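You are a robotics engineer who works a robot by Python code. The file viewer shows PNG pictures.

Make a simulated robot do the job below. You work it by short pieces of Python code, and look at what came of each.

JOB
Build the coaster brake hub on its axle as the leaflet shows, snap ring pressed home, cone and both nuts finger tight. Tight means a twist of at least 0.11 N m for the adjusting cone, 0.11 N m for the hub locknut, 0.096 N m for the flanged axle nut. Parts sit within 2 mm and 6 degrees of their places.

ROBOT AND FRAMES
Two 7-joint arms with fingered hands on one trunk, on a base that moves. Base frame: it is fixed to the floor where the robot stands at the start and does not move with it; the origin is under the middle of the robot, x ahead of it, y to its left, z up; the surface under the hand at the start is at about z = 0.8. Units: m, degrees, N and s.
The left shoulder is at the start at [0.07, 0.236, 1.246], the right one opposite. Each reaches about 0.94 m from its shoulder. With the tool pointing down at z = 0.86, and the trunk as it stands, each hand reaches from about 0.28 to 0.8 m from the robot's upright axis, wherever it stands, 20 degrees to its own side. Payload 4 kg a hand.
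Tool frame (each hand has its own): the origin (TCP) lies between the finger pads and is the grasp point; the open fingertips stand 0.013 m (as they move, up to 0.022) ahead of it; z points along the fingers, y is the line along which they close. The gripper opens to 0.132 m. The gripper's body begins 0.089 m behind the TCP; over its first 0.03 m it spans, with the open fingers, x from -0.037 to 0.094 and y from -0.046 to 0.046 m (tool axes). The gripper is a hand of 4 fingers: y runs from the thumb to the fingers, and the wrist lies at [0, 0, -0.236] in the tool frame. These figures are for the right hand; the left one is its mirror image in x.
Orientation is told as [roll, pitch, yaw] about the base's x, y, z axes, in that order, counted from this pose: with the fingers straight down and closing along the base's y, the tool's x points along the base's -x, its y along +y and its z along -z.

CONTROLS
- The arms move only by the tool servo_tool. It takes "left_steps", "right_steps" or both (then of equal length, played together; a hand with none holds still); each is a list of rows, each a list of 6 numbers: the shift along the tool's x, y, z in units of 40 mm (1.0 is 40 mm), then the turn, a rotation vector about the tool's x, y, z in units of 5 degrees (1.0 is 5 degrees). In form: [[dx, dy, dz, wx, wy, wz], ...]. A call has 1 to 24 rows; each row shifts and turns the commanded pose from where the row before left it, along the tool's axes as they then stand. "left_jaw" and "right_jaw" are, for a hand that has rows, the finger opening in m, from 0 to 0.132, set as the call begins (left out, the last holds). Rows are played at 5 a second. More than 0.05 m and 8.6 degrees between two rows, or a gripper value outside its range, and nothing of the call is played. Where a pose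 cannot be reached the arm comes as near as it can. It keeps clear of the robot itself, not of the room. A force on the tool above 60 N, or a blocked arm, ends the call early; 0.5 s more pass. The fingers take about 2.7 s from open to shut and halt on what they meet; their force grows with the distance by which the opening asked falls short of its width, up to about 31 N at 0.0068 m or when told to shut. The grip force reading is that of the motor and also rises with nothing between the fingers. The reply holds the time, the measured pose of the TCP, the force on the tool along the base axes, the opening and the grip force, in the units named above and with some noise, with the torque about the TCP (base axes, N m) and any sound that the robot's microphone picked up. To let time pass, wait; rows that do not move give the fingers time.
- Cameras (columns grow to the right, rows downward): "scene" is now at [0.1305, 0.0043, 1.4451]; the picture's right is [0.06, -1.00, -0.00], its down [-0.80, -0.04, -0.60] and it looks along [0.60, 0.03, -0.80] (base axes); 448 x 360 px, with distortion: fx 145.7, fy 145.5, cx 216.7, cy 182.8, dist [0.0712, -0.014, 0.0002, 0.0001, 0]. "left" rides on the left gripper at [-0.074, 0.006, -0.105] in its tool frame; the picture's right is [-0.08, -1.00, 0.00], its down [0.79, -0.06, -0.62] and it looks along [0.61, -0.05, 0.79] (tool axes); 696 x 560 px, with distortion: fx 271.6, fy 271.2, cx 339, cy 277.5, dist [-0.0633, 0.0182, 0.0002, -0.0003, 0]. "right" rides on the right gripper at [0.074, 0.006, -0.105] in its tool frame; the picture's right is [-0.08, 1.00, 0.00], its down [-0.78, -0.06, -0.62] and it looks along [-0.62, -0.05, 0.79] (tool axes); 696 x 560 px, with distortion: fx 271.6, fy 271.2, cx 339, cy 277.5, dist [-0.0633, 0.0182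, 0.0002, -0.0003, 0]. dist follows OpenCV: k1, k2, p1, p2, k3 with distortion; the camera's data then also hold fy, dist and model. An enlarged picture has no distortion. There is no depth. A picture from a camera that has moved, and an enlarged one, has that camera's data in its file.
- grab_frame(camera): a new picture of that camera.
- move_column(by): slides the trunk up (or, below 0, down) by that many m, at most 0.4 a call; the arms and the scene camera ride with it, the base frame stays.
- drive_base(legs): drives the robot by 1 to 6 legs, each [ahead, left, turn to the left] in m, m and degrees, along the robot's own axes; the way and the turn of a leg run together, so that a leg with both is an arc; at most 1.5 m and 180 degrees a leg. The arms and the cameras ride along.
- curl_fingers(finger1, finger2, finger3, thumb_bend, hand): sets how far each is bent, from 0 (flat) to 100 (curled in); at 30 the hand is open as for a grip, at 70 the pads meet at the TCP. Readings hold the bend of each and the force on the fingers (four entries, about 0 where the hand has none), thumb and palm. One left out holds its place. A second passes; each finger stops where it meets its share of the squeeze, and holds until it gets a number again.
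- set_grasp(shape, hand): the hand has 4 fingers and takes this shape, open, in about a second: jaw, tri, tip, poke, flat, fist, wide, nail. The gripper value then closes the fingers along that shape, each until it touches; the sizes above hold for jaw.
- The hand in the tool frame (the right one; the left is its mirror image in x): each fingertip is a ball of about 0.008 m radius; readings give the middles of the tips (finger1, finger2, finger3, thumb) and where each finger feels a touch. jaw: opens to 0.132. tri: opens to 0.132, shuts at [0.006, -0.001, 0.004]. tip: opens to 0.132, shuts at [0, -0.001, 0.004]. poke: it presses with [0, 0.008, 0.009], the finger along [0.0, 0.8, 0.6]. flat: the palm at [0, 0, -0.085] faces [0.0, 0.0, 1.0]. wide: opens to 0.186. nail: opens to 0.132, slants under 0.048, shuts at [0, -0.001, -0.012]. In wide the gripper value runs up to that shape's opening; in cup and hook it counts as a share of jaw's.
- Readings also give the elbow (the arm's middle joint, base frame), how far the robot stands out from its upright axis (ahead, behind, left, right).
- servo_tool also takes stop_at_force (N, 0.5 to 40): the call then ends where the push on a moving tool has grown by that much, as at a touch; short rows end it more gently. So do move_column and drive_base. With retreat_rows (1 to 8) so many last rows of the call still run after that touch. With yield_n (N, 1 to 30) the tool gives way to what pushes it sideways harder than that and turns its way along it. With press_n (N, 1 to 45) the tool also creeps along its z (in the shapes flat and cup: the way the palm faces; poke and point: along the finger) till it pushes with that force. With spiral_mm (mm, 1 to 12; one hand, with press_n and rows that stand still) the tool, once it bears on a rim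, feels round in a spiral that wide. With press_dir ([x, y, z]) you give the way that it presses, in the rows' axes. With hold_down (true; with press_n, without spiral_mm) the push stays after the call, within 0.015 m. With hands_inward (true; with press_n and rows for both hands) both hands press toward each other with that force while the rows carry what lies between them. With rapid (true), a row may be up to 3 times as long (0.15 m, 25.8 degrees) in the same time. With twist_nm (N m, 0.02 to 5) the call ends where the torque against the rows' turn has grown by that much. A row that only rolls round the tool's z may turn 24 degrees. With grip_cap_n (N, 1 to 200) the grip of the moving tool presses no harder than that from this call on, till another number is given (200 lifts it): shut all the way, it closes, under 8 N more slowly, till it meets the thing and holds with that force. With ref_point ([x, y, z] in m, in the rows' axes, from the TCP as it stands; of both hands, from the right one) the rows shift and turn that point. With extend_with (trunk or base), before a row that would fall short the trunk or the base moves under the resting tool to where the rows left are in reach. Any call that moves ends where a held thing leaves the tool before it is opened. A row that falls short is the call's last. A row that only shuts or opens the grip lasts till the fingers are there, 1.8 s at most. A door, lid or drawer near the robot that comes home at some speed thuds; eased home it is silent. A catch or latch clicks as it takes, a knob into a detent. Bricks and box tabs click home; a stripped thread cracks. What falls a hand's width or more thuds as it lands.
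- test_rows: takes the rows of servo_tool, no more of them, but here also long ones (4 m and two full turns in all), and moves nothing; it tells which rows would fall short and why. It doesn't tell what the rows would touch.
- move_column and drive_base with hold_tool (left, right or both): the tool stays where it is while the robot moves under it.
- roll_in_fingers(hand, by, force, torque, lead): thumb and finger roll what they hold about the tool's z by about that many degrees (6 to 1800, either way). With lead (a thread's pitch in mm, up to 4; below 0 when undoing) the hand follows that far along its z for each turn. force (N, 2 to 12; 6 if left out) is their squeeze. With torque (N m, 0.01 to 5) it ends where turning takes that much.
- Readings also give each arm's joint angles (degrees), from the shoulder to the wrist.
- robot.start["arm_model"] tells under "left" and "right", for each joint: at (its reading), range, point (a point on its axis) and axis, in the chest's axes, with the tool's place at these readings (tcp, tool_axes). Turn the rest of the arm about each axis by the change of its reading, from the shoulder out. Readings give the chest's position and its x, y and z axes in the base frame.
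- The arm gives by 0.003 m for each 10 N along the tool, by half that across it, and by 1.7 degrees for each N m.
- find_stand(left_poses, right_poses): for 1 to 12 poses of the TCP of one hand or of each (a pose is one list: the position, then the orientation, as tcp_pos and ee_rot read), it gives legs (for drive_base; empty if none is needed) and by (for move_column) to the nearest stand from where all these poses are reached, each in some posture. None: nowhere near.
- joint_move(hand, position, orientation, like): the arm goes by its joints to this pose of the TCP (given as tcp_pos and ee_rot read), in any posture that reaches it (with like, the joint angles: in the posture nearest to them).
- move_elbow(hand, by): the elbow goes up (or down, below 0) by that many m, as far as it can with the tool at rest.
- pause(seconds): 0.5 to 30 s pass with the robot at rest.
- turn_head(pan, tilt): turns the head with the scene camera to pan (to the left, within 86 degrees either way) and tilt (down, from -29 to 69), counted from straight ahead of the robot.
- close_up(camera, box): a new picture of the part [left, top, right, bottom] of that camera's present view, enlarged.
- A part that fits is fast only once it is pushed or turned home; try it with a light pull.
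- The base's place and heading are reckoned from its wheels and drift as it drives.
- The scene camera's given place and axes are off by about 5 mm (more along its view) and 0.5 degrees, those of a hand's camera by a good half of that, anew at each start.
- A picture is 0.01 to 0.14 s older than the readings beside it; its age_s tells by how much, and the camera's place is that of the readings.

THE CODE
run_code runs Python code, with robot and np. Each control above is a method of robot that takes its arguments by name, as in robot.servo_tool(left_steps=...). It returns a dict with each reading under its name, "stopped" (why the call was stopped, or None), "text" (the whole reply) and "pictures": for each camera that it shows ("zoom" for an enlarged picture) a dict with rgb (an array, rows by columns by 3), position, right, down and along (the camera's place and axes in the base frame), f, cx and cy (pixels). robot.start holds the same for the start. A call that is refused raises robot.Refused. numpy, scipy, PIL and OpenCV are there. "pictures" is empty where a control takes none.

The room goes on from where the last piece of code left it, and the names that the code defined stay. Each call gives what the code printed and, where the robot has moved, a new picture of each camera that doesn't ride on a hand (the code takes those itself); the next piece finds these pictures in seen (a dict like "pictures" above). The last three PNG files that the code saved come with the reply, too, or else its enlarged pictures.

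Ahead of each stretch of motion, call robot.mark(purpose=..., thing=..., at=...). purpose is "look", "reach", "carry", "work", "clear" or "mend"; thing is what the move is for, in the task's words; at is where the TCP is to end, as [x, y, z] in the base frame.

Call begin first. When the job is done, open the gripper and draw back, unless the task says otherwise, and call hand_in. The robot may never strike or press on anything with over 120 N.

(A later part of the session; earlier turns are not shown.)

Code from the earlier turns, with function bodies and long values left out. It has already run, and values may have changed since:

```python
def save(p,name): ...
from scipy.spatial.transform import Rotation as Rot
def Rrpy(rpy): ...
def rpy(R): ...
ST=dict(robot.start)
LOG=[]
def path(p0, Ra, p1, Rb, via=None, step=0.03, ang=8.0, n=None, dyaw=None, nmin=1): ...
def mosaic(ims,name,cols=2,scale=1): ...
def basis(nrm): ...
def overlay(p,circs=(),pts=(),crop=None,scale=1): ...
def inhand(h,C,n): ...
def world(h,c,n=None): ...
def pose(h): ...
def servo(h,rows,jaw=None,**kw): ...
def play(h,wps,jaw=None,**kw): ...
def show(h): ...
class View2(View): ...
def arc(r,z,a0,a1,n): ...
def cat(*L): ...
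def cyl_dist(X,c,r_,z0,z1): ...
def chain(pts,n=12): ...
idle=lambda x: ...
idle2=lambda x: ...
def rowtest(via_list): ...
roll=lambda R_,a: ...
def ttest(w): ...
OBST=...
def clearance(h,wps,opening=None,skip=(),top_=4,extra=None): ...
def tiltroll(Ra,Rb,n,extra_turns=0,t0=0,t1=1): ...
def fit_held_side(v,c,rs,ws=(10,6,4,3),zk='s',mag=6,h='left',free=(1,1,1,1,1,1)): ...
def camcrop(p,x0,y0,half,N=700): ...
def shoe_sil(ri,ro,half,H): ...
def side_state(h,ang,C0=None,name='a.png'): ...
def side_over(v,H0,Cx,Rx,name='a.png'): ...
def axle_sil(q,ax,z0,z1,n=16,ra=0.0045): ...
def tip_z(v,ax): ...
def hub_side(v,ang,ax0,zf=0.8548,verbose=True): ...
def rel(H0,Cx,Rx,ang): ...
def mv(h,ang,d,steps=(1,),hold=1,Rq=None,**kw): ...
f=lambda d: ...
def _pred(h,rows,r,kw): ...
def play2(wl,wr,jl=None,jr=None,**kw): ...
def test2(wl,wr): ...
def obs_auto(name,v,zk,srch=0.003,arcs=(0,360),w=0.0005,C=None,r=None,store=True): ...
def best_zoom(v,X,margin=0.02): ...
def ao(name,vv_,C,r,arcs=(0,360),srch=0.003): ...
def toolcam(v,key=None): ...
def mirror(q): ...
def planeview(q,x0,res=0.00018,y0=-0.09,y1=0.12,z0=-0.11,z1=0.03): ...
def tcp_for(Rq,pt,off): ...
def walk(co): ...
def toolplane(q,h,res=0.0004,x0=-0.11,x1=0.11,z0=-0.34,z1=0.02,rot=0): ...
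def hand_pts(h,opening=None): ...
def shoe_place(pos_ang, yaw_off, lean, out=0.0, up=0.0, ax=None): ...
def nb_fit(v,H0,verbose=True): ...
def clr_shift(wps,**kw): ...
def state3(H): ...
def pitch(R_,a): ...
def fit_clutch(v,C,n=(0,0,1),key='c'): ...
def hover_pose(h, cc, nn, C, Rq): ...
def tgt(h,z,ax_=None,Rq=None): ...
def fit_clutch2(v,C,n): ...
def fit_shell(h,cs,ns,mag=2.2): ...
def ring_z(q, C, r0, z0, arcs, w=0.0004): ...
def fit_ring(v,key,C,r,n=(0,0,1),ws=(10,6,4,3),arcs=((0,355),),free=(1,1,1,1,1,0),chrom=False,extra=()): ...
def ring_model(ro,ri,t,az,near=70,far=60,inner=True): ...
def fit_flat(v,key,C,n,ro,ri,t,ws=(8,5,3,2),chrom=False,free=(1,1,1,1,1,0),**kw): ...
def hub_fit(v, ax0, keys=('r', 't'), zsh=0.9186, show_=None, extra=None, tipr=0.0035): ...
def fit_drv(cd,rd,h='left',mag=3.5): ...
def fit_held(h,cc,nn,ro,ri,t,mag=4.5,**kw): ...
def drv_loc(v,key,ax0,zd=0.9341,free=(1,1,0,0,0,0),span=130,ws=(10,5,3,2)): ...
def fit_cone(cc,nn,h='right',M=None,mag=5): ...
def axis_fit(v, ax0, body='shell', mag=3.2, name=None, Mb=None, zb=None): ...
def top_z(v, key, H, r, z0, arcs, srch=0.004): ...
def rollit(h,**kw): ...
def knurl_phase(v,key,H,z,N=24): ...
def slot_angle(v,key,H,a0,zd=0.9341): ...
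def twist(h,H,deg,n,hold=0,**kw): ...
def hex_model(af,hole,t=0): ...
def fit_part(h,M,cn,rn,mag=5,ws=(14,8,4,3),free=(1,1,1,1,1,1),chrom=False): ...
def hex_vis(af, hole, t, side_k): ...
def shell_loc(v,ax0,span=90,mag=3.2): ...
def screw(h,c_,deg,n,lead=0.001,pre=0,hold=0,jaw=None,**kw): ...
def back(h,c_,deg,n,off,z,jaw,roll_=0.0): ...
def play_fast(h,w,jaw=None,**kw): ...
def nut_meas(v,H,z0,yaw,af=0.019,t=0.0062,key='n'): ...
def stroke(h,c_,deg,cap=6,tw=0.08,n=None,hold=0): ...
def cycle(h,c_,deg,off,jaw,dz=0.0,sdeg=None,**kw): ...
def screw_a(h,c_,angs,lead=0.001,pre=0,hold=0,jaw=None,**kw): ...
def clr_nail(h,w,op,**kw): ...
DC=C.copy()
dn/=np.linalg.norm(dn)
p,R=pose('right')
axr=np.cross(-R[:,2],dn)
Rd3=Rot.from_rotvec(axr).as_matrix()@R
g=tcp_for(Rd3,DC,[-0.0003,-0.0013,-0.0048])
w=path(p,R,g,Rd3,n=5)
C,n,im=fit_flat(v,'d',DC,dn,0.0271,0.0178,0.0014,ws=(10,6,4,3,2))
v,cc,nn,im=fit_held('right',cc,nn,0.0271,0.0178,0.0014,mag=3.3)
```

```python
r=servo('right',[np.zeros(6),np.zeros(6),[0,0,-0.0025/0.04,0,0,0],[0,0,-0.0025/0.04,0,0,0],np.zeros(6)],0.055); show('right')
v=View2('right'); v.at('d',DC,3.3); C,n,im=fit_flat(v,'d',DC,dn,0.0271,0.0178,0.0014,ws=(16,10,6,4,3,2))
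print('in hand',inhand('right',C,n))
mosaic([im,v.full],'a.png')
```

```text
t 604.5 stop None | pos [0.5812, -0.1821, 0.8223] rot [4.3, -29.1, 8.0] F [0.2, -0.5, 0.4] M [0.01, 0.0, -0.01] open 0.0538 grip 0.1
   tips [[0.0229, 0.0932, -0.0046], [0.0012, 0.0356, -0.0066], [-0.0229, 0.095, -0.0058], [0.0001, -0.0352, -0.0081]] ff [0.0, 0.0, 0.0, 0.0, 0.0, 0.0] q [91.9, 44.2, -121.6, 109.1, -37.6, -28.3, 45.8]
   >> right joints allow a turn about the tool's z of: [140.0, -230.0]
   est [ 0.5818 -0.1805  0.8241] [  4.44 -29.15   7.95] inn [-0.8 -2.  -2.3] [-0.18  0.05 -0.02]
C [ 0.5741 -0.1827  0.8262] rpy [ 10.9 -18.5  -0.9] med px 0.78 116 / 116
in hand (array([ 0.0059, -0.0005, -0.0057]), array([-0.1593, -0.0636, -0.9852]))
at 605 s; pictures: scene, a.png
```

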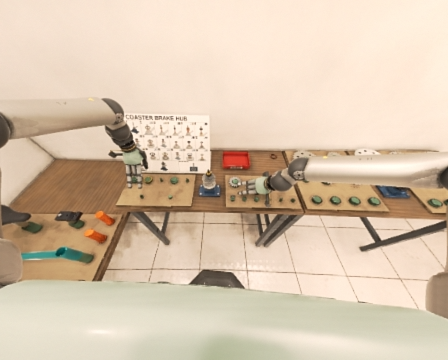

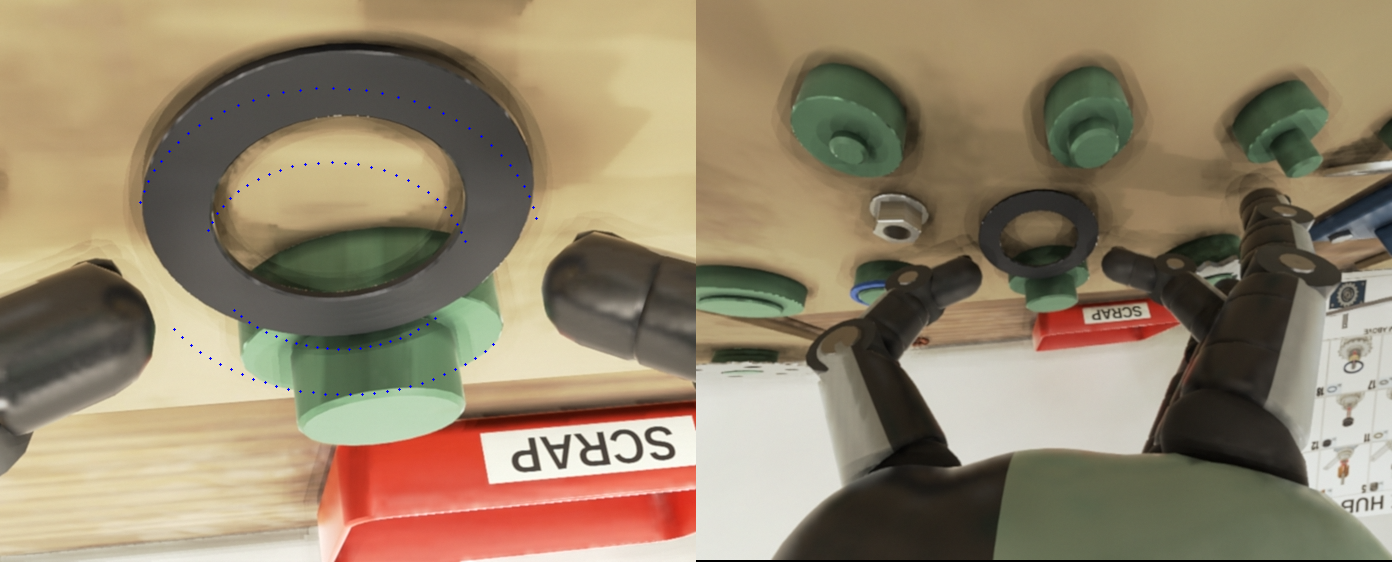

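```python
q=v.c('d'); uv=np.array([338.,200.]); d=q['along']+q['right']*(uv[0]-q['cx'])/q['f']+q['down']*(uv[1]-q['cy'])/q['f']
C0=q['position']+d*(0.817-q['position'][2])/d[2]; n0=Rrpy([0,-15,17])[:,2]*-1
v.at('d2',C0,3.5); C,n,im=fit_flat(v,'d2',C0,n0,0.0271,0.0178,0.0014,ws=(20,12,6,4,3,2))
print(C,n,'tilt',np.degrees(np.arccos(n[2])).round(1),'az',np.degrees(np.arctan2(n[1],n[0])).round(1),'low edge z',C[2]-0.0271*np.hypot(n[0],n[1])-0.0014*n[2])
print('in hand',inhand('right',C,n)); save(im,'a.png')
DC=C.copy(); dn=n.copy(); Rb=Rrpy([0,-np.degrees(np.arccos(n[2])),np.degrees(np.arctan2(-n[1],-n[0]))])
def clr_nail(h,w,op,idle=(0.101,-0.011),**kw):
    T0=ST[h+'_fingertips']; ST[h+'_fingertips']=[[0.023,*idle],[0,op/2+0.008,-0.0095],[-0.023,*idle],[0,-op/2-0.009,-0.011]]
    try: clearance(h,w,None,**kw)
    finally: ST[h+'_fingertips']=T0
for phi in (-25,-20,-15,-10,-5,0,5):
    Rq=Rot.from_rotvec(dn*phi,degrees=True).as_matrix()@Rb; g=tcp_for(Rq,DC,[0,-0.0008,-0.0045])
    print(phi,rpy(Rq).round(0),end=' '); clr_nail('right',[(g+dn*s,Rq) for s in (0.01,0)],0.0505,idle=(0.093,-0.005),top_=5)
```

```text
C [ 0.5756 -0.181   0.8172] rpy [  4.2 -14.9   0. ] med px 0.5 107 / 116
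[ 0.5756 -0.181   0.8172] [-0.2568 -0.0733  0.9637] tilt 15.5 az -164.1 low edge z 0.8085747673091752
in hand (array([0.0088, 0.0003, 0.0031]), array([-0.2382,  0.0378, -0.9705]))
Traceback (most recent call last):
  File "code248", line 5, in <module>
    print('in hand',inhand('right',C,n)); save(im,'a.png')
                                          ~~~~^^^^^^^^^^^^
  File "code1", line 6, in save
    Image.fromarray(p['rgb']).save(name)
                    ~^^^^^^^
IndexError: only integers, slices (`:`), ellipsis (`...`), numpy.newaxis (`None`) and integer or boolean arrays are valid indices
at 605 s; pictures: 1037_zoom.png
```

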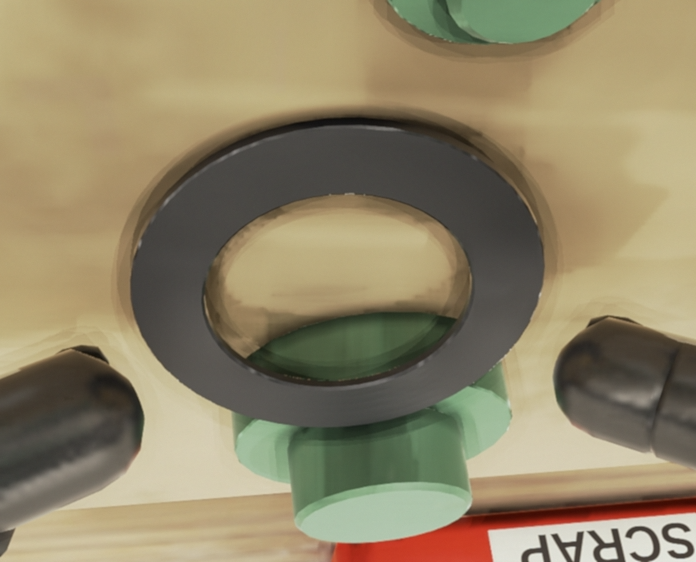

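```python
mosaic([im],'a.png',cols=1)
DC=C.copy(); dn=n.copy(); Rb=Rrpy([0,-np.degrees(np.arccos(n[2])),np.degrees(np.arctan2(-n[1],-n[0]))])
def clr_nail(h,w,op,idle=(0.101,-0.011),**kw):
    T0=ST[h+'_fingertips']; ST[h+'_fingertips']=[[0.023,*idle],[0,op/2+0.008,-0.0095],[-0.023,*idle],[0,-op/2-0.009,-0.011]]
    try: clearance(h,w,None,**kw)
    finally: ST[h+'_fingertips']=T0
for phi in (-25,-20,-15,-10,-5,0,5):
  for rl in (0,4):
    Rq=Rot.from_rotvec(dn*phi,degrees=True).as_matrix()@Rb; Rq=Rot.from_rotvec(-Rq[:,0]*rl,degrees=True).as_matrix()@Rq; g=tcp_for(Rq,DC,[0,-0.0008,-0.0045])
    print(phi,rpy(Rq).round(0),end=' '); clr_nail('right',[(g+dn*s,Rq) for s in (0.01,0)],0.0505,idle=(0.095,-0.006),top_=5)
```

```text
-25 [  7. -14. -10.] clear: [('sprocket', np.float64(-6.0), 1, 'idletip'), ('fnut', np.float64(-5.9), 1, 'thumb'), ('matR', np.float64(2.1), 1, 'ttip'), ('table', np.float64(10.1), 1, 'ttip'), ('shell', np.float64(13.5), 1, 'ftip')]
-25 [ 11. -14. -10.] clear: [('fnut', np.float64(-9.1), 1, 'thumb'), ('matR', np.float64(-0.2), 1, 'ttip'), ('sprocket', np.float64(0.4), 1, 'idletip'), ('table', np.float64(7.8), 1, 'ttip'), ('shell', np.float64(14.4), 1, 'ftip')]
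-20 [  5. -15.  -5.] clear: [('sprocket', np.float64(-7.9), 1, 'idletip'), ('fnut', np.float64(-4.3), 1, 'thumb'), ('matR', np.float64(2.9), 1, 'ttip'), ('table', np.float64(10.9), 1, 'ttip'), ('shell', np.float64(15.9), 1, 'ftip')]
-20 [  9. -15.  -5.] clear: [('fnut', np.float64(-7.3), 1, 'thumb'), ('sprocket', np.float64(-1.5), 1, 'idletip'), ('matR', np.float64(0.6), 1, 'ttip'), ('table', np.float64(8.6), 1, 'ttip'), ('shell', np.float64(16.7), 1, 'ftip')]
-15 [  4. -15.   0.] clear: [('sprocket', np.float64(-8.0), 1, 'idletip'), ('fnut', np.float64(-1.9), 1, 'thumb'), ('matR', np.float64(3.3), 1, 'idletip'), ('table', np.float64(11.3), 1, 'idletip'), ('awash', np.float64(14.5), 0, 'idletip')]
-15 [  8. -15.   0.] clear: [('fnut', np.float64(-4.5), 1, 'thumb'), ('sprocket', np.float64(-3.4), 1, 'idletip'), ('matR', np.float64(1.3), 1, 'ttip'), ('table', np.float64(9.3), 1, 'ttip'), ('awash', np.float64(14.7), 1, 'idletip')]
-10 [  3. -15.   6.] clear: [('sprocket', np.float64(-8.0), 1, 'idletip'), ('matR', np.float64(1.0), 1, 'idletip'), ('fnut', np.float64(1.1), 1, 'thumb'), ('table', np.float64(9.0), 1, 'idletip'), ('awash', np.float64(12.2), 0, 'idletip')]
-10 [  7. -15.   6.] clear: [('sprocket', np.float64(-5.5), 1, 'idletip'), ('fnut', np.float64(-0.8), 1, 'thumb'), ('matR', np.float64(2.1), 1, 'ttip'), ('table', np.float64(10.1), 1, 'ttip'), ('awash', np.float64(12.6), 1, 'idletip')]
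-5 [  1. -15.  11.] clear: [('sprocket', np.float64(-8.0), 1, 'idletip'), ('matR', np.float64(-1.3), 1, 'idletip'), ('fnut', np.float64(4.7), 1, 'thumb'), ('stBpin', np.float64(6.0), 1, 'idle'), ('table', np.float64(6.7), 1, 'idletip')]
-5 [  5. -15.  11.] clear: [('sprocket', np.float64(-6.6), 1, 'idletip'), ('matR', np.float64(2.9), 1, 'ttip'), ('fnut', np.float64(3.4), 1, 'thumb'), ('stBpin', np.float64(5.9), 1, 'idle'), ('stB', np.float64(8.4), 1, 'idle')]
0 [  0. -15.  16.] clear: [('matR', np.float64(-3.5), 1, 'idletip'), ('stBpin', np.float64(-0.8), 1, 'idle'), ('sprocket', np.float64(-0.6), 1, 'idletip'), ('stB', np.float64(-0.4), 1, 'idle'), ('table', np.float64(4.5), 1, 'idletip')]
0 [  4. -15.  16.] clear: [('stBpin', np.float64(-0.6), 1, 'idle'), ('sprocket', np.float64(1.2), 1, 'idletip'), ('stB', np.float64(1.7), 1, 'idle'), ('matR', np.float64(2.9), 1, 'idletip'), ('fnut', np.float64(7.6), 1, 'thumb')]
5 [ -1. -15.  21.] clear: [('stB', np.float64(-7.9), 1, 'idle'), ('stBpin', np.float64(-6.8), 1, 'idle'), ('matR', np.float64(-5.7), 1, 'idletip'), ('table', np.float64(2.3), 1, 'idletip'), ('sprocket', np.float64(7.6), 1, 'idletip')]
5 [  3. -15.  21.] clear: [('stBpin', np.float64(-6.3), 0, 'idle'), ('stB', np.float64(-2.9), 1, 'idle'), ('matR', np.float64(0.7), 1, 'idletip'), ('table', np.float64(8.7), 1, 'idletip'), ('sprocket', np.float64(9.4), 1, 'idletip')]
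at 605 s; pictures: a.png
```

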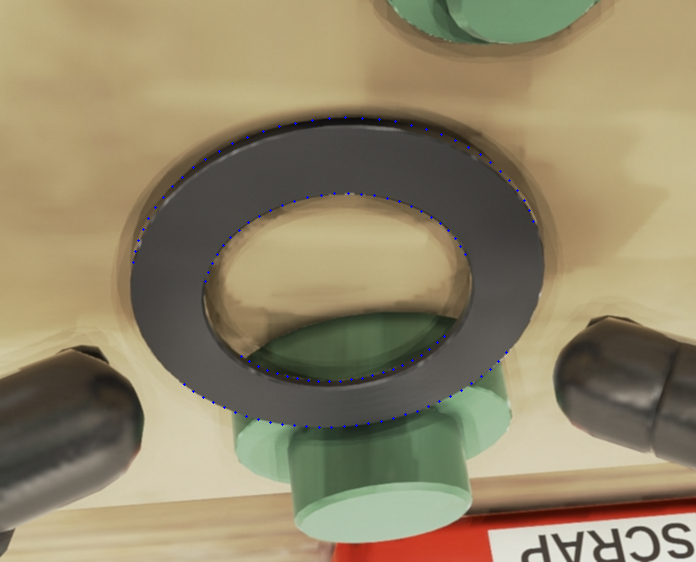

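```python
def clr_val(h,w,T):
    T0=ST[h+'_fingertips']; ST[h+'_fingertips']=T
    try: P,Rr,N=hand_pts(h,None)
    finally: ST[h+'_fingertips']=T0
    res={}
    for p_,R_ in w:
        X=p_+P@R_.T
        for n_,o in OBST.items():
            d=(cyl_dist(X,*o[1:]) if o[0]=='c' else np.linalg.norm(np.maximum(np.maximum(np.array(o[1])-X,X-np.array(o[2])),0),axis=1))-Rr
            i=d.argmin()
            if n_ not in res or d[i]<res[n_][0]: res[n_]=(round(float(d[i])*1000,1),N[i])
    return sorted([(a,b,c) for c,(a,b) in res.items()])
op=0.0505
Tn_=lambda idle:[[0.023,*idle],[0,op/2+0.008,-0.0095],[-0.023,*idle],[0,-op/2-0.009,-0.0125]]
for phi in range(-180,180,6):
    Rq=Rot.from_rotvec(dn*phi,degrees=True).as_matrix()@Rb; g=tcp_for(Rq,DC,[0,-0.0008,-0.0045])
    a=clr_val('right',[(g,Rq)],Tn_((0.097,-0.007)))
    if a[0][0]>-2: print(phi,rpy(Rq).round(0),a[:4],'| curled',clr_val('right',[(g,Rq)],Tn_((0.087,0.0)))[:2])
```

```text
-138 [  11.   11. -121.] [(-1.0, 'idletip', 'snap'), (1.4, 'ttip', 'matR'), (3.5, 'thumb', 'sret'), (4.4, 'ftip', 'shell')] | curled [(-7.6, 'idletip', 'snap'), (1.4, 'ttip', 'matR')]
at 605 s; pictures: none, as the robot has not moved
```

```python
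v.at('s',[0.612,-0.072,0.828],4); v.at('p',[0.513,-0.116,0.825],4); v.at('f',[0.559,-0.239,0.815],6)
OBST['sprocket']=('c',np.array([0.6123,-0.071]),0.0357,0.8,0.8295)
def grip_R(yaw,pitch):
    # tool y lies in the ring's plane at this yaw; pitch is about it
    y=np.array([-np.sin(np.radians(yaw)),np.cos(np.radians(yaw)),0]); y[2]=-(dn[:2]@y[:2])/dn[2]; y/=np.linalg.norm(y)
    z=np.array([0,0,-1.]); z=z-y*(z@y); z/=np.linalg.norm(z); z=Rot.from_rotvec(y*pitch,degrees=True).as_matrix()@z
    return np.stack([np.cross(y,z),y,z],1)
for pitch in (0,-4,-8):
    for yaw in (16,18,20,22,24):
        Rq=grip_R(yaw,pitch); Rq=Rot.from_rotvec(-Rq[:,0]*0.8,degrees=True).as_matrix()@Rq; g=tcp_for(Rq,DC,[0,-0.0008,-0.0045])
        print(pitch,yaw,rpy(Rq).round(1),clr_val('right',[(g,Rq)],Tn_((0.097,-0.007)))[:4],'| curled',clr_val('right',[(g,Rq)],Tn_((0.087,0.0)))[:3])
qq=v.c('p'); mosaic([overlay(qq,[(np.array([0.513,-0.115,0.834]),0.0042),(np.array([0.513,-0.115,0.820]),0.0085)]),overlay(v.c('f'),[(np.array([0.5593,-0.238,0.8187]),0.0049)])],'a.png')
```

```text
0 16 [ 0.8  0.  16. ] [(-2.2, 'idle', 'sprocket'), (5.0, 'idletip', 'matR'), (6.3, 'idle', 'stBpin'), (7.2, 'idle', 'stB')] | curled [(-2.1, 'idletip', 'matR'), (-0.7, 'idle', 'sprocket'), (2.1, 'idle', 'stB')]
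0 18 [ 0.2  0.  18. ] [(0.3, 'idle', 'sprocket'), (3.2, 'idle', 'stBpin'), (4.0, 'idletip', 'matR'), (4.5, 'idle', 'stB')] | curled [(-3.0, 'idletip', 'matR'), (-0.6, 'idle', 'stB'), (1.7, 'idle', 'sprocket')]
0 20 [-0.3  0.  20. ] [(0.1, 'idle', 'stBpin'), (2.0, 'idle', 'stB'), (3.1, 'idle', 'sprocket'), (3.1, 'idletip', 'matR')] | curled [(-3.8, 'idletip', 'matR'), (-3.2, 'idle', 'stB'), (-0.8, 'idle', 'stBpin')]
0 22 [-0.9  0.  22. ] [(-3.0, 'idle', 'stBpin'), (-0.0, 'idle', 'stB'), (2.2, 'idletip', 'matR'), (6.0, 'idle', 'sprocket')] | curled [(-5.4, 'idle', 'stB'), (-4.7, 'idletip', 'matR'), (-3.3, 'idle', 'stBpin')]
0 24 [-1.4  0.  24. ] [(-6.1, 'idle', 'stBpin'), (-1.4, 'idletip', 'stB'), (1.2, 'idletip', 'matR'), (9.1, 'idle', 'sprocket')] | curled [(-8.0, 'idletip', 'stB'), (-5.5, 'idle', 'stBpin'), (-5.5, 'idletip', 'matR')]
-4 16 [ 0.8 -4.  16. ] [(-0.8, 'idletip', 'sprocket'), (3.4, 'idletip', 'matR'), (4.6, 'idle', 'stBpin'), (5.3, 'idle', 'stB')] | curled [(-3.7, 'idletip', 'matR'), (-0.6, 'idletip', 'sprocket'), (0.7, 'idle', 'stB')]
-4 18 [ 0.2 -4.  18. ] [(1.8, 'idle', 'stBpin'), (1.9, 'idle', 'sprocket'), (2.4, 'idletip', 'matR'), (2.6, 'idle', 'stB')] | curled [(-4.6, 'idletip', 'matR'), (-2.0, 'idle', 'stB'), (1.2, 'idle', 'stBpin')]
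-4 20 [-0.3 -4.  20.1] [(-0.9, 'idle', 'stBpin'), (0.1, 'idle', 'stB'), (1.5, 'idletip', 'matR'), (4.5, 'idle', 'sprocket')] | curled [(-5.4, 'idletip', 'matR'), (-4.7, 'idle', 'stB'), (-1.4, 'idle', 'stBpin')]
-4 22 [-0.9 -4.  22.1] [(-4.0, 'idle', 'stBpin'), (-1.9, 'idle', 'stB'), (0.5, 'idletip', 'matR'), (7.4, 'idle', 'sprocket')] | curled [(-7.1, 'idle', 'stB'), (-6.3, 'idletip', 'matR'), (-3.9, 'idle', 'stBpin')]
-4 24 [-1.4 -4.  24.2] [(-7.1, 'idle', 'stBpin'), (-3.0, 'idle', 'stB'), (-0.4, 'idletip', 'matR'), (7.6, 'idletip', 'table')] | curled [(-8.7, 'idle', 'stB'), (-7.1, 'idletip', 'matR'), (-5.9, 'idle', 'stBpin')]
-8 16 [ 0.8 -8.  16. ] [(-0.3, 'idletip', 'sprocket'), (1.8, 'idletip', 'matR'), (2.4, 'idle', 'stBpin'), (3.5, 'idle', 'stB')] | curled [(-5.3, 'idletip', 'matR'), (-0.6, 'idletip', 'sprocket'), (-0.4, 'idle', 'stB')]
-8 18 [ 0.2 -8.  18.1] [(-0.5, 'idle', 'stBpin'), (0.7, 'idle', 'stB'), (0.8, 'idletip', 'matR'), (3.1, 'idletip', 'sprocket')] | curled [(-6.2, 'idletip', 'matR'), (-3.2, 'idle', 'stB'), (0.7, 'idle', 'stBpin')]
-8 20 [-0.3 -8.  20.2] [(-3.2, 'idle', 'stBpin'), (-1.8, 'idle', 'stB'), (-0.1, 'idletip', 'matR'), (6.1, 'idle', 'sprocket')] | curled [(-7.0, 'idletip', 'matR'), (-5.9, 'idle', 'stB'), (-1.9, 'idle', 'stBpin')]
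-8 22 [-0.9 -8.  22.2] [(-5.7, 'idle', 'stBpin'), (-3.8, 'idle', 'stB'), (-1.1, 'idletip', 'matR'), (6.9, 'idletip', 'table')] | curled [(-8.4, 'idle', 'stB'), (-7.9, 'idletip', 'matR'), (-4.3, 'idle', 'stBpin')]
-8 24 [-1.5 -8.  24.3] [(-7.9, 'idle', 'stBpin'), (-4.7, 'idle', 'stB'), (-2.0, 'idletip', 'matR'), (6.0, 'idletip', 'table')] | curled [(-10.4, 'idle', 'stB'), (-8.0, 'idletip', 'matR'), (-6.3, 'idle', 'stBpin')]
at 605 s; pictures: a.png
```

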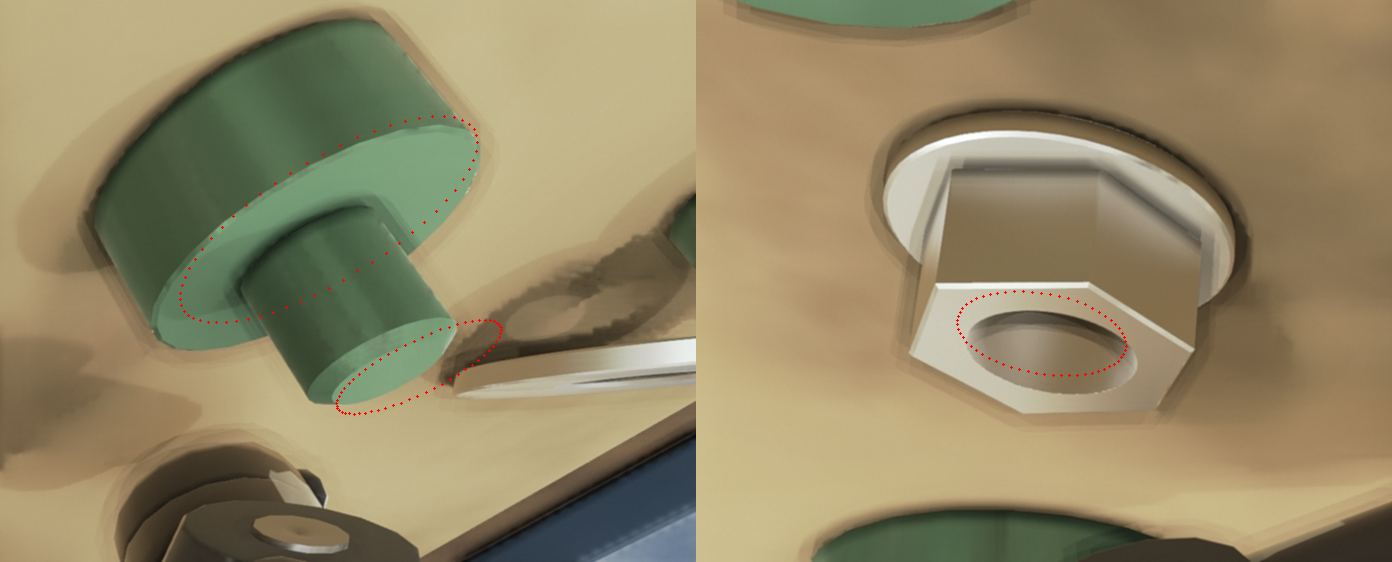

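```python
OBST['stBpin']=('c',np.array([0.5138,-0.116]),0.0042,0.8,0.832); OBST['stB']=('c',np.array([0.5138,-0.116]),0.0088,0.8,0.8205)
Rq=grip_R(18,-3); Rq=Rot.from_rotvec(-Rq[:,0]*1.0,degrees=True).as_matrix()@Rq; Rg=Rq
g=tcp_for(Rg,DC,[0,-0.0003,-0.0045]); hv=g+[0,0,0.013]
p,R=pose('right'); w=path(p,R,hv,Rg,via=[(p+hv)/2+[0,0,0.016]],n=7)
for x in w: print(x[0],clr_val('right',[x],Tn_((0.095,-0.006)))[:3])
```

```text
[ 0.5814 -0.1807  0.8266] [(9.6, 'idletip', 'sprocket'), (11.4, 'idletip', 'matR'), (11.6, 'idle', 'stBpin')]
[ 0.5808 -0.1807  0.8299] [(10.7, 'idletip', 'sprocket'), (12.6, 'idle', 'stBpin'), (15.1, 'idletip', 'matR')]
[ 0.5799 -0.1807  0.8337] [(12.3, 'idletip', 'sprocket'), (13.5, 'idle', 'stBpin'), (17.4, 'idletip', 'awash')]
[ 0.578  -0.1807  0.8352] [(12.0, 'idletip', 'sprocket'), (13.2, 'idle', 'stBpin'), (17.5, 'idletip', 'stB')]
[ 0.5769 -0.1807  0.8315] [(7.2, 'idletip', 'sprocket'), (10.1, 'idle', 'stBpin'), (13.8, 'idletip', 'stB')]
[ 0.5763 -0.1806  0.8282] [(3.9, 'idletip', 'sprocket'), (7.5, 'idle', 'stBpin'), (10.7, 'idletip', 'stB')]
[ 0.5758 -0.1806  0.8257] [(3.2, 'idletip', 'sprocket'), (5.7, 'idle', 'stBpin'), (8.3, 'idletip', 'stB')]
at 605 s; pictures: none, as the robot has not moved
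```

```python
a_,b_,n_=basis(dn); th=np.linspace(0,2*np.pi,90); RP=np.concatenate([DC+rr*(np.cos(th)[:,None]*a_+np.sin(th)[:,None]*b_) for rr in (0.018,0.0225,0.027)])
for p_,R_ in w:
    X=p_+np.array([[0,0.033,-0.008],[0,-0.0345,-0.010],[0,0.029,0.0],[0,-0.029,0.0]])@R_.T
    print((np.linalg.norm(X[:,None]-RP[None],axis=2).min(1)-[0.008,0.009,0.002,0.002]).round(4))
```

```text
[0.0095 0.0096 0.0069 0.0056]
[0.0127 0.013  0.01   0.0089]
[0.0163 0.0167 0.0137 0.0127]
[0.0181 0.0184 0.0154 0.0145]
[0.0149 0.0152 0.0121 0.0112]
[0.0119 0.0123 0.0092 0.0082]
[0.0097 0.01   0.007  0.0059]
at 605 s; pictures: none, as the robot has not moved
```

```python
robot.mark(purpose='mend',thing='dust cap',at=list(g))
r=play('right',w+[w[-1]],0.0502,stop_at_force=3); show('right')
v=View2('right'); v.at('d',DC,3.5); C,n,im=fit_flat(v,'d',DC,dn,0.0271,0.0178,0.0014,ws=(12,6,4,3,2))
print('in hand',inhand('right',C,n))
mosaic([im,v.full],'a.png')
```

```text
t 606.3 stop None | pos [0.576, -0.1805, 0.8255] rot [0.5, -3.0, 18.0] F [0.2, -1.2, -0.5] M [0.01, -0.01, 0.04] open 0.0503 grip 0.0
   tips [[0.0236, 0.1, -0.0089], [-0.0006, 0.0329, -0.0091], [-0.0227, 0.1027, -0.0116], [-0.0003, -0.0361, -0.011]] ff [0.0, 0.1, 0.0, 0.1, 0.0, 0.0] q [97.8, 28.3, -122.5, 89.2, -58.5, 5.4, 43.0]
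   >> right joints allow a turn about the tool's z of: [140.0, -220.0]
   est [ 0.5758 -0.1806  0.8256] [ 0.45 -3.   18.02] inn [ 0.2  0.1 -0.2] [ 0.07  0.02 -0.03]
C [ 0.5744 -0.1817  0.8164] rpy [  4.3 -15.6  -0. ] med px 0.53 116 / 116
in hand (array([ 0.0024, -0.0007,  0.0092]), array([ 0.228 ,  0.0201, -0.9735]))
at 606 s; pictures: scene, a.png
```

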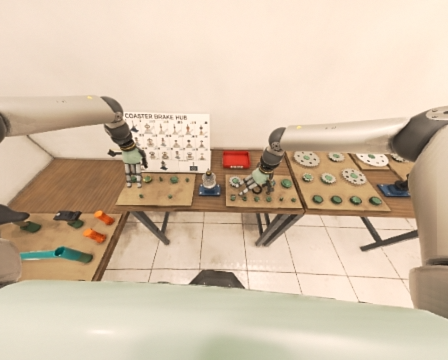

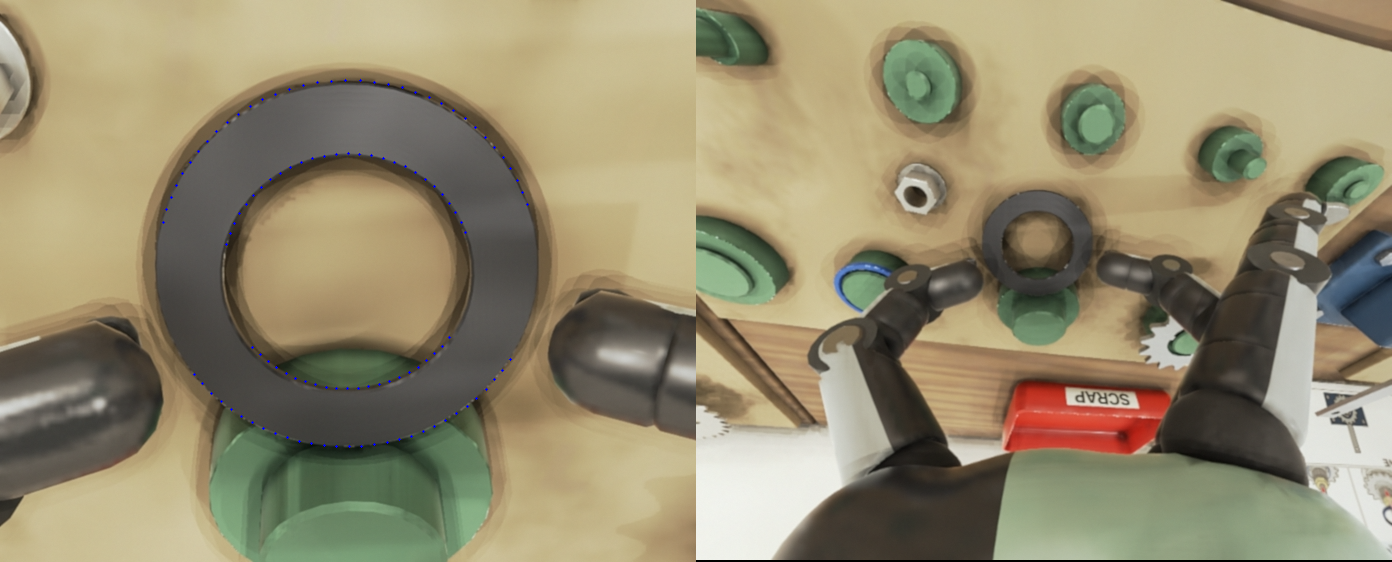

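```python
d_=np.array([0.0020,-0.0001,0.0135]); r=servo('right',[np.r_[d_*f/0.04,0,0,0] for f in (0.3,0.3,0.2,0.12,0.08)]+[np.zeros(6)],stop_at_force=2.5); show('right')
v=View2('right'); v.at('d',C,3.3); C,n,im=fit_flat(v,'d',C,n,0.0271,0.0178,0.0014,ws=(12,6,4,3,2))
print('in hand',inhand('right',C,n))
mosaic([im,v.full],'a.png')
```

```text
t 607.7 stop None | pos [0.5759, -0.1808, 0.8108] rot [0.5, -3.0, 18.0] F [0.4, 0.5, 0.5] M [-0.01, 0.03, 0.0] open 0.0502 grip 0.0
   tips [[0.0236, 0.1, -0.0089], [-0.0006, 0.0329, -0.0091], [-0.0227, 0.1027, -0.0116], [-0.0003, -0.0361, -0.011]] ff [0.0, 0.4, 0.0, 0.0, 0.4, 0.1] q [96.2, 28.0, -122.7, 88.3, -57.6, 4.4, 42.7]
   >> right_touch: [-, [0.0003, 0.0259, -0.0072], -, [0.0001, -0.027, -0.0062]]
   >> right joints allow a turn about the tool's z of: [140.0, -220.0]
   est [ 0.575  -0.1809  0.8119] [ 0.5  -3.02 18.01] inn [ 1.1  0.1 -1.3] [-0.    0.02 -0.02]
C [ 0.5744 -0.182   0.8167] rpy [  6.4 -13.7  -0.5] med px 0.56 115 / 116
in hand (array([ 0.0007, -0.001 , -0.0048]), array([ 0.2069, -0.0232, -0.9781]))
at 608 s; pictures: scene, a.png
```

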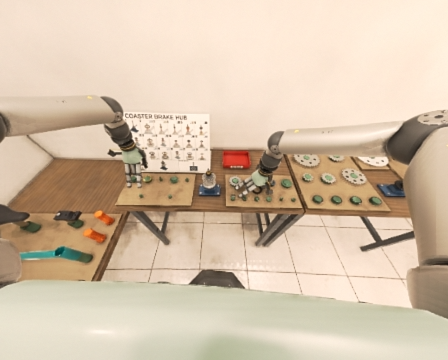

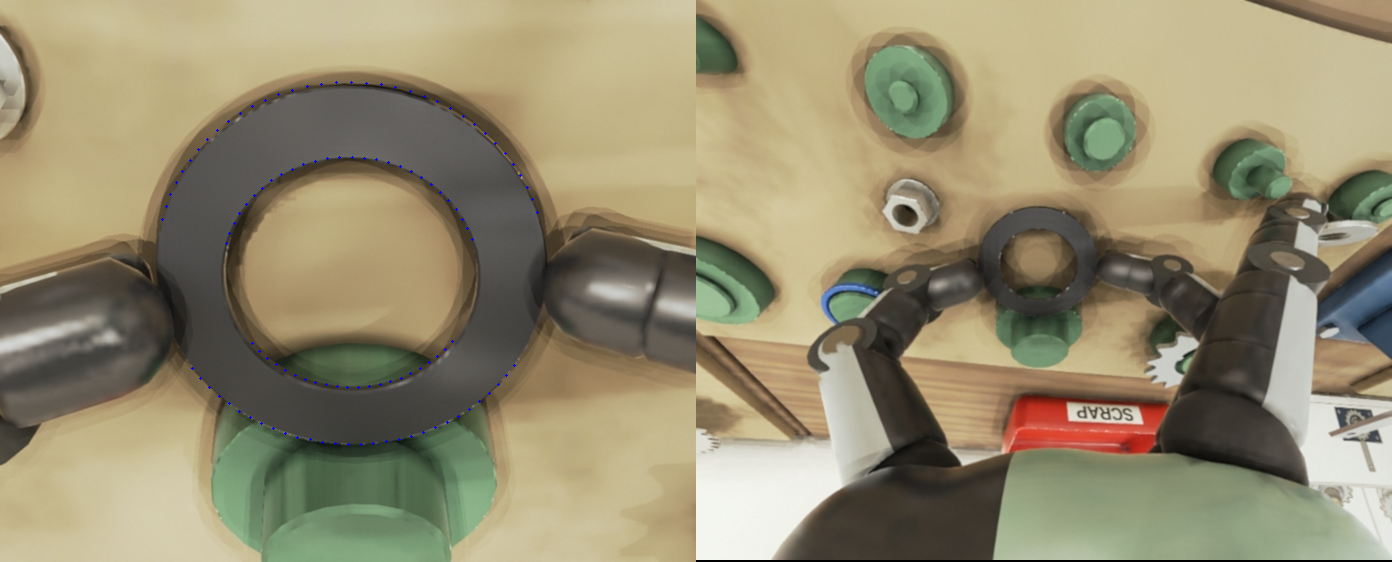

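```python
r=servo('right',[[0,0,-0.0009/0.04,0,0,0],np.zeros(6)])
r=servo('right',[np.zeros(6)]*3,0.042,grip_cap_n=5); show('right')
cc,nn=inhand('right',C,n)
v,cc,nn,im=fit_held('right',cc,nn,0.0271,0.0178,0.0014,mag=3.3,ws=(16,10,6,4,3,2))
mosaic([im,v.full],'a.png')
```

```text
t 609.8 stop None | pos [0.575, -0.1802, 0.8138] rot [0.7, -3.1, 18.0] F [-1.0, 0.9, 1.4] M [0.16, 0.06, 0.0] open 0.0469 grip 5.6
   tips [[0.0234, 0.0889, -0.0024], [0.0004, 0.0304, -0.0103], [-0.0231, 0.0882, -0.0018], [0.0006, -0.0333, -0.0122]] ff [2.0, 4.8, 0.2, 0.0, 4.6, 0.1] q [96.3, 28.1, -122.6, 88.4, -57.6, 4.7, 42.7]
   >> right_touch: [[0.0233, 0.0888, 0.004], [0.0013, 0.0258, -0.0043], -, [0.0004, -0.0271, -0.0039]]
   >> right joints allow a turn about the tool's z of: [140.0, -220.0]
   est [ 0.5748 -0.1807  0.8131] [ 0.56 -3.04 18.  ] inn [0.2 0.6 0.8] [ 0.21 -0.02  0.01]
C [ 0.5742 -0.1811  0.8162] rpy [  4.7 -13.9   0.3] med px 0.5 114 / 116
in hand [ 0.7798 -0.3146 -3.104 ] [ 0.2018  0.0042 -0.9794]
at 610 s; pictures: scene, a.png
```

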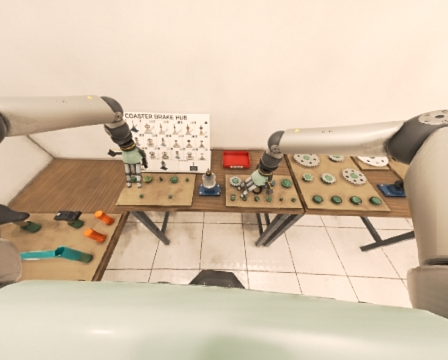

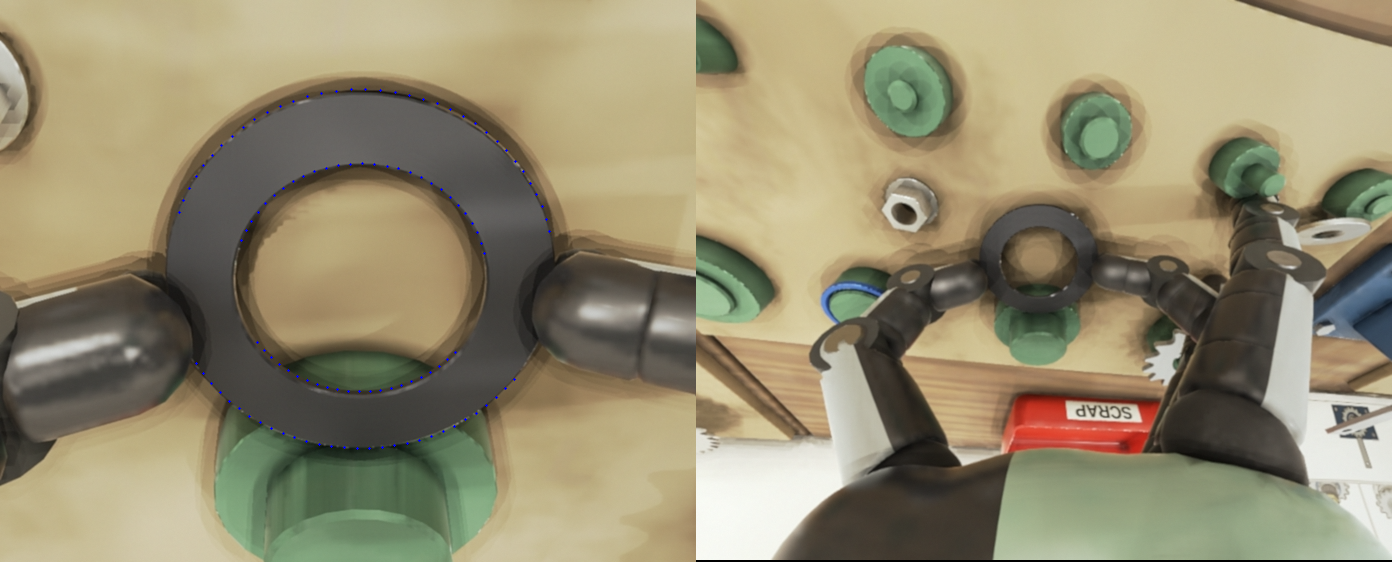

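```python
p,R=pose('right'); w=[(p+[-0.0002*k,0,dz],R) for k,dz in enumerate((0.001,0.003,0.006,0.010,0.015,0.019,0.021))]
r=play('right',w+[w[-1]]*3); show('right')
v,cc,nn,im=fit_held('right',cc,nn,0.0271,0.0178,0.0014,mag=3.3,ws=(20,12,6,4,3,2))
mosaic([im,v.full],'a.png')
```

```text
t 612.0 stop None | pos [0.5726, -0.1827, 0.8328] rot [0.5, -3.1, 18.0] F [-0.6, 0.4, -0.4] M [0.01, 0.04, -0.02] open 0.0468 grip 5.6
   tips [[0.0228, 0.0832, 0.0011], [0.0005, 0.0297, -0.0113], [-0.0226, 0.0855, 0.0012], [0.0006, -0.0333, -0.0122]] ff [0.0, 5.8, 0.0, 0.0, 5.6, 0.1] q [98.3, 29.0, -121.7, 90.4, -59.6, 5.2, 43.3]
   >> right_touch: [-, [0.0014, 0.0257, -0.0043], -, [0.0004, -0.0272, -0.0045]]
   >> right joints allow a turn about the tool's z of: [140.0, -220.0]
   est [ 0.5736 -0.1808  0.8339] [ 0.55 -3.05 17.98] inn [-1.2 -2.2 -1.4] [-0.05 -0.09  0.03]
C [ 0.5728 -0.1816  0.8376] rpy [ 3.3 -4.1  0.4] med px 0.51 106 / 116
in hand [ 0.8827 -0.4787 -3.696 ] [ 0.033  -0.023  -0.9992]
at 612 s; pictures: scene, a.png
```

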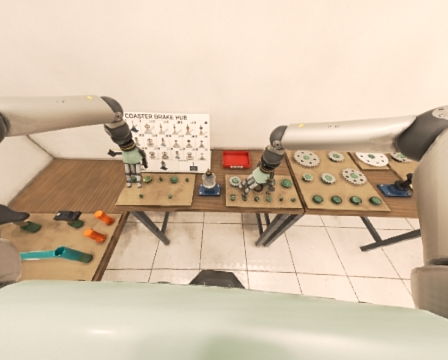

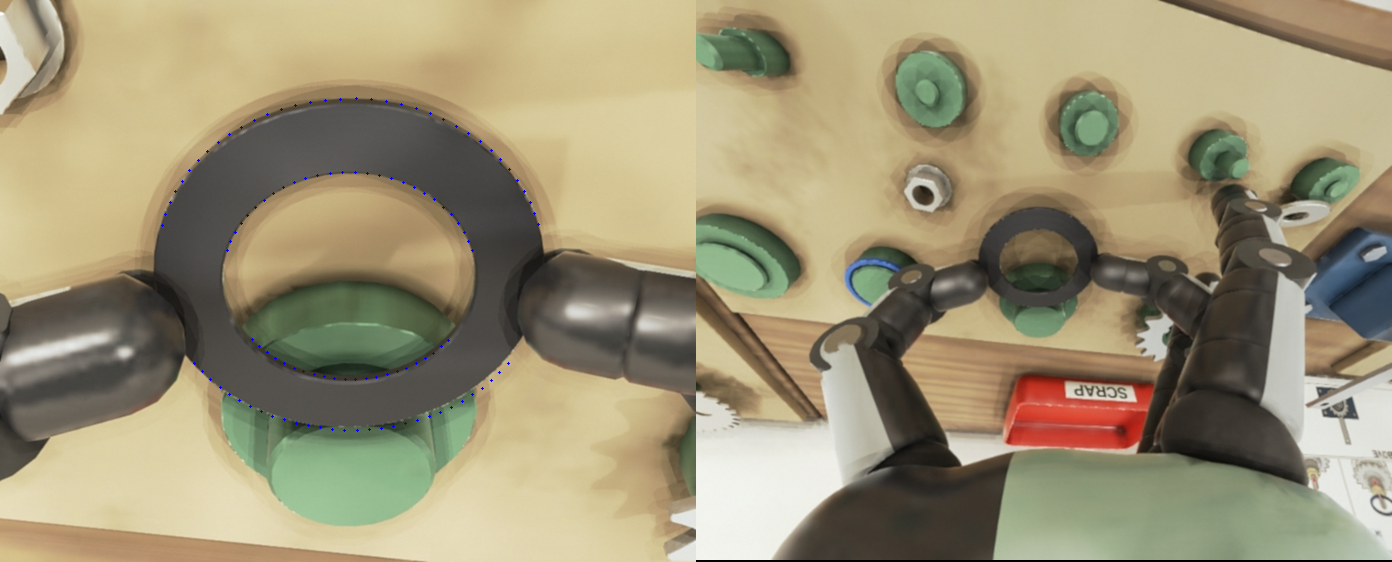

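```python
p,R=pose('right'); Rq=Rrpy([0,0,35]); axl=np.array([0.5617,0.0622])
nn_=np.array([0.015,-0.005,-1.]); nn_/=np.linalg.norm(nn_)
goal,Rq=hover_pose('right',cc,nn_,np.r_[axl,0.966],Rq); print(goal,rpy(Rq))
w=path(p,R,goal,Rq,via=[p+[-0.003,0,0.04],[0.565,-0.075,0.985],goal+[0,0,0.032]],n=23)
clearance('right',w,None)
a_=np.linspace(0,2*np.pi,60); RP=np.c_[0.027*np.cos(a_),0.027*np.sin(a_),0*a_]+cc
print([round(float(cyl_dist(p_+RP@R_.T,*OBST['axle'][1:]).min()),3) for p_,R_ in w[-10:]])
print(np.array([q_ for q_,_ in w])[-8:])
```

```text
[0.5621 0.0631 0.9623] [-0.2865  0.8594 34.9979]
clear: [('stBpin', np.float64(5.3), 0, 'idletip'), ('sprocket', np.float64(12.8), 0, 'idletip'), ('stB', np.float64(14.0), 0, 'idletip'), ('axle', np.float64(14.4), 14, 'idletip')]
[0.077, 0.061, 0.046, 0.034, 0.026, 0.025, 0.026, 0.026, 0.022, 0.021]
[[ 0.5636 -0.0099  0.9894]
 [ 0.5633  0.0064  0.9905]
 [ 0.563   0.0219  0.991 ]
 [ 0.5627  0.0366  0.991 ]
 [ 0.5624  0.0501  0.9897]
 [ 0.5622  0.06    0.9827]
 [ 0.5621  0.0631  0.9721]
 [ 0.5621  0.0631  0.9623]]
at 612 s; pictures: none, as the robot has not moved
```

```python
robot.mark(purpose='carry',thing='dust cap',at=[0.562,0.063,0.921])
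r=play('right',w+[w[-1]]); show('right')
if not r['stopped']:
    v,cc,nn,im=fit_held('right',cc,nn,0.0271,0.0178,0.0014,mag=3.3)
    H=axis_fit(v,axl); C,n=world('right',cc,nn); print('ring',C,n)
    mosaic([im,v.ims[0]],'a.png')
```

```text
t 617.6 stop None | pos [0.5612, 0.0617, 0.9629] rot [-0.5, 0.8, 35.1] F [1.0, 0.0, -0.7] M [0.0, 0.02, 0.04] open 0.0468 grip 5.4
   tips [[0.0228, 0.0832, 0.0011], [0.0005, 0.0297, -0.0113], [-0.0226, 0.0855, 0.0012], [0.0006, -0.0333, -0.0122]] ff [0.0, 6.0, 0.0, 0.0, 6.1, 0.1] q [109.5, -6.6, -116.7, 71.4, -69.1, 27.3, 43.1]
   >> right_touch: [-, [0.0013, 0.0259, -0.0032], -, [0.0011, -0.0269, -0.0033]]
   >> right joints allow a turn about the tool's z of: [130.0, -240.0]
   est [0.5614 0.062  0.9627] [-0.45  0.81 35.07] inn [-0.9 -1.4  0.6] [-0.14 -0.17  0.11]
C [0.5616 0.0611 0.9667] rpy [-0.8 -0.3  0. ] med px 0.36 105 / 116
in hand [ 0.9188 -0.6161 -3.4565] [ 0.0101  0.0054 -0.9999]
tip [0.5621 0.0618] 3.55 body [0.5614 0.0611] -> axis [0.561 0.061] dz 1.78
ring [0.5616 0.0611 0.9667] [-0.0052  0.0134  0.9999]
at 618 s; pictures: scene, a.png
```

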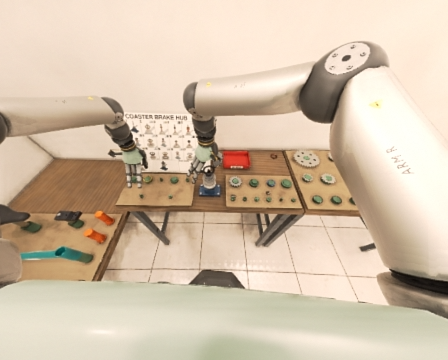

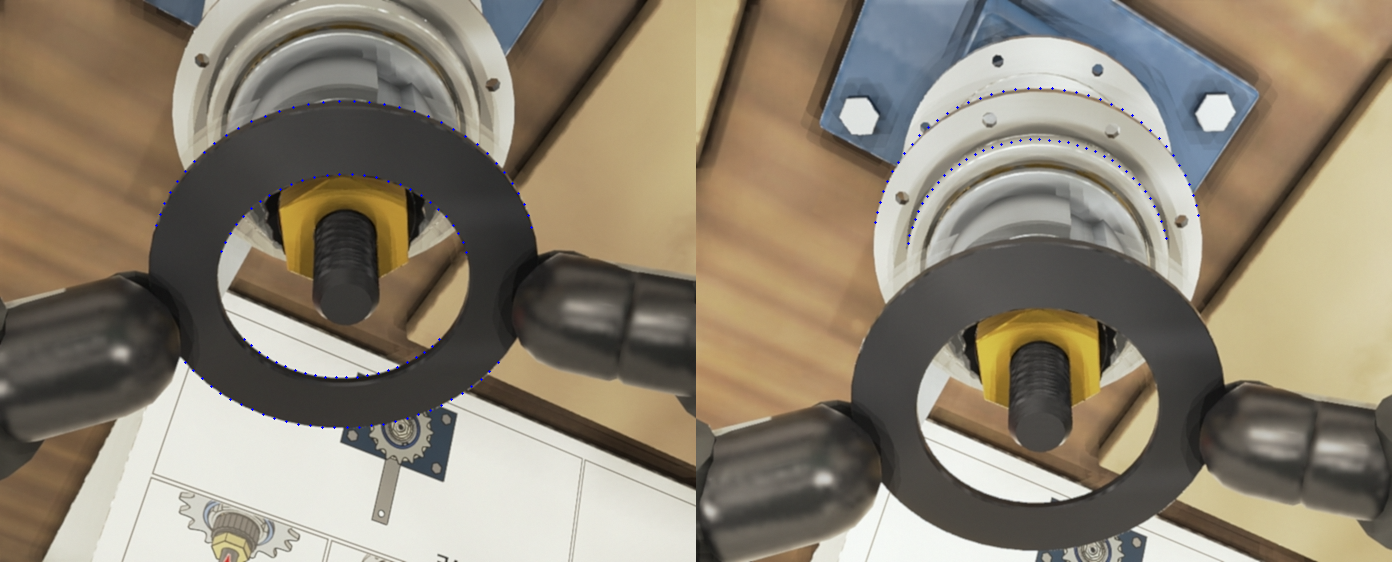

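```python
d_=np.array([-0.0002,0.0001,0.9378-(C[2]-H[2])]); p,R=pose('right')
w=[(p+d_*f,R) for f in (0.12,0.35,0.6,0.82,0.95,1,1)]
r=play('right',w); show('right')
v,cc,nn,im=fit_held('right',cc,nn,0.0271,0.0178,0.0014,mag=3.3)
Md=cat(arc(0.032,0,215-60,215+60,40))
H=axis_fit(v,axl,Mb=Md,zb=0.9127); C,n=world('right',cc,nn); print('ring',C,n)
v.at('g',C,5.5)
mosaic([im,v.ims[0],v.c('g')['rgb']],'a.png')
```

```text
t 619.1 stop None | pos [0.5613, 0.0624, 0.9347] rot [-0.5, 0.8, 35.1] F [-0.6, -0.2, -0.4] M [0.01, 0.02, 0.01] open 0.0468 grip 5.5
   tips [[0.0228, 0.0832, 0.0011], [0.0005, 0.0297, -0.0113], [-0.0226, 0.0855, 0.0012], [0.0006, -0.0333, -0.0122]] ff [0.0, 6.0, 0.1, 0.0, 6.0, 0.0] q [106.7, -6.9, -117.7, 70.9, -67.6, 25.0, 43.4]
   >> right_touch: [-, [0.0005, 0.0254, -0.0049], -, [0.0007, -0.028, -0.0041]]
   >> right joints allow a turn about the tool's z of: [140.0, -240.0]
   est [0.5616 0.0623 0.9356] [-0.49  0.79 35.07] inn [-0.5  0.2 -1.4] [-0.02  0.01  0.05]
C [0.5614 0.0618 0.9388] rpy [-0.6 -0.5 -0. ] med px 0.43 99 / 116
in hand [ 0.8319 -0.6223 -3.2931] [ 0.0145  0.0052 -0.9999]
tip [0.5624 0.0622] 3.56 body [0.5621 0.0617] -> axis [0.5618 0.0617] dz 0.69
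ring [0.5614 0.0618 0.9388] [-0.009   0.0108  0.9999]
at 619 s; pictures: scene, a.png
```

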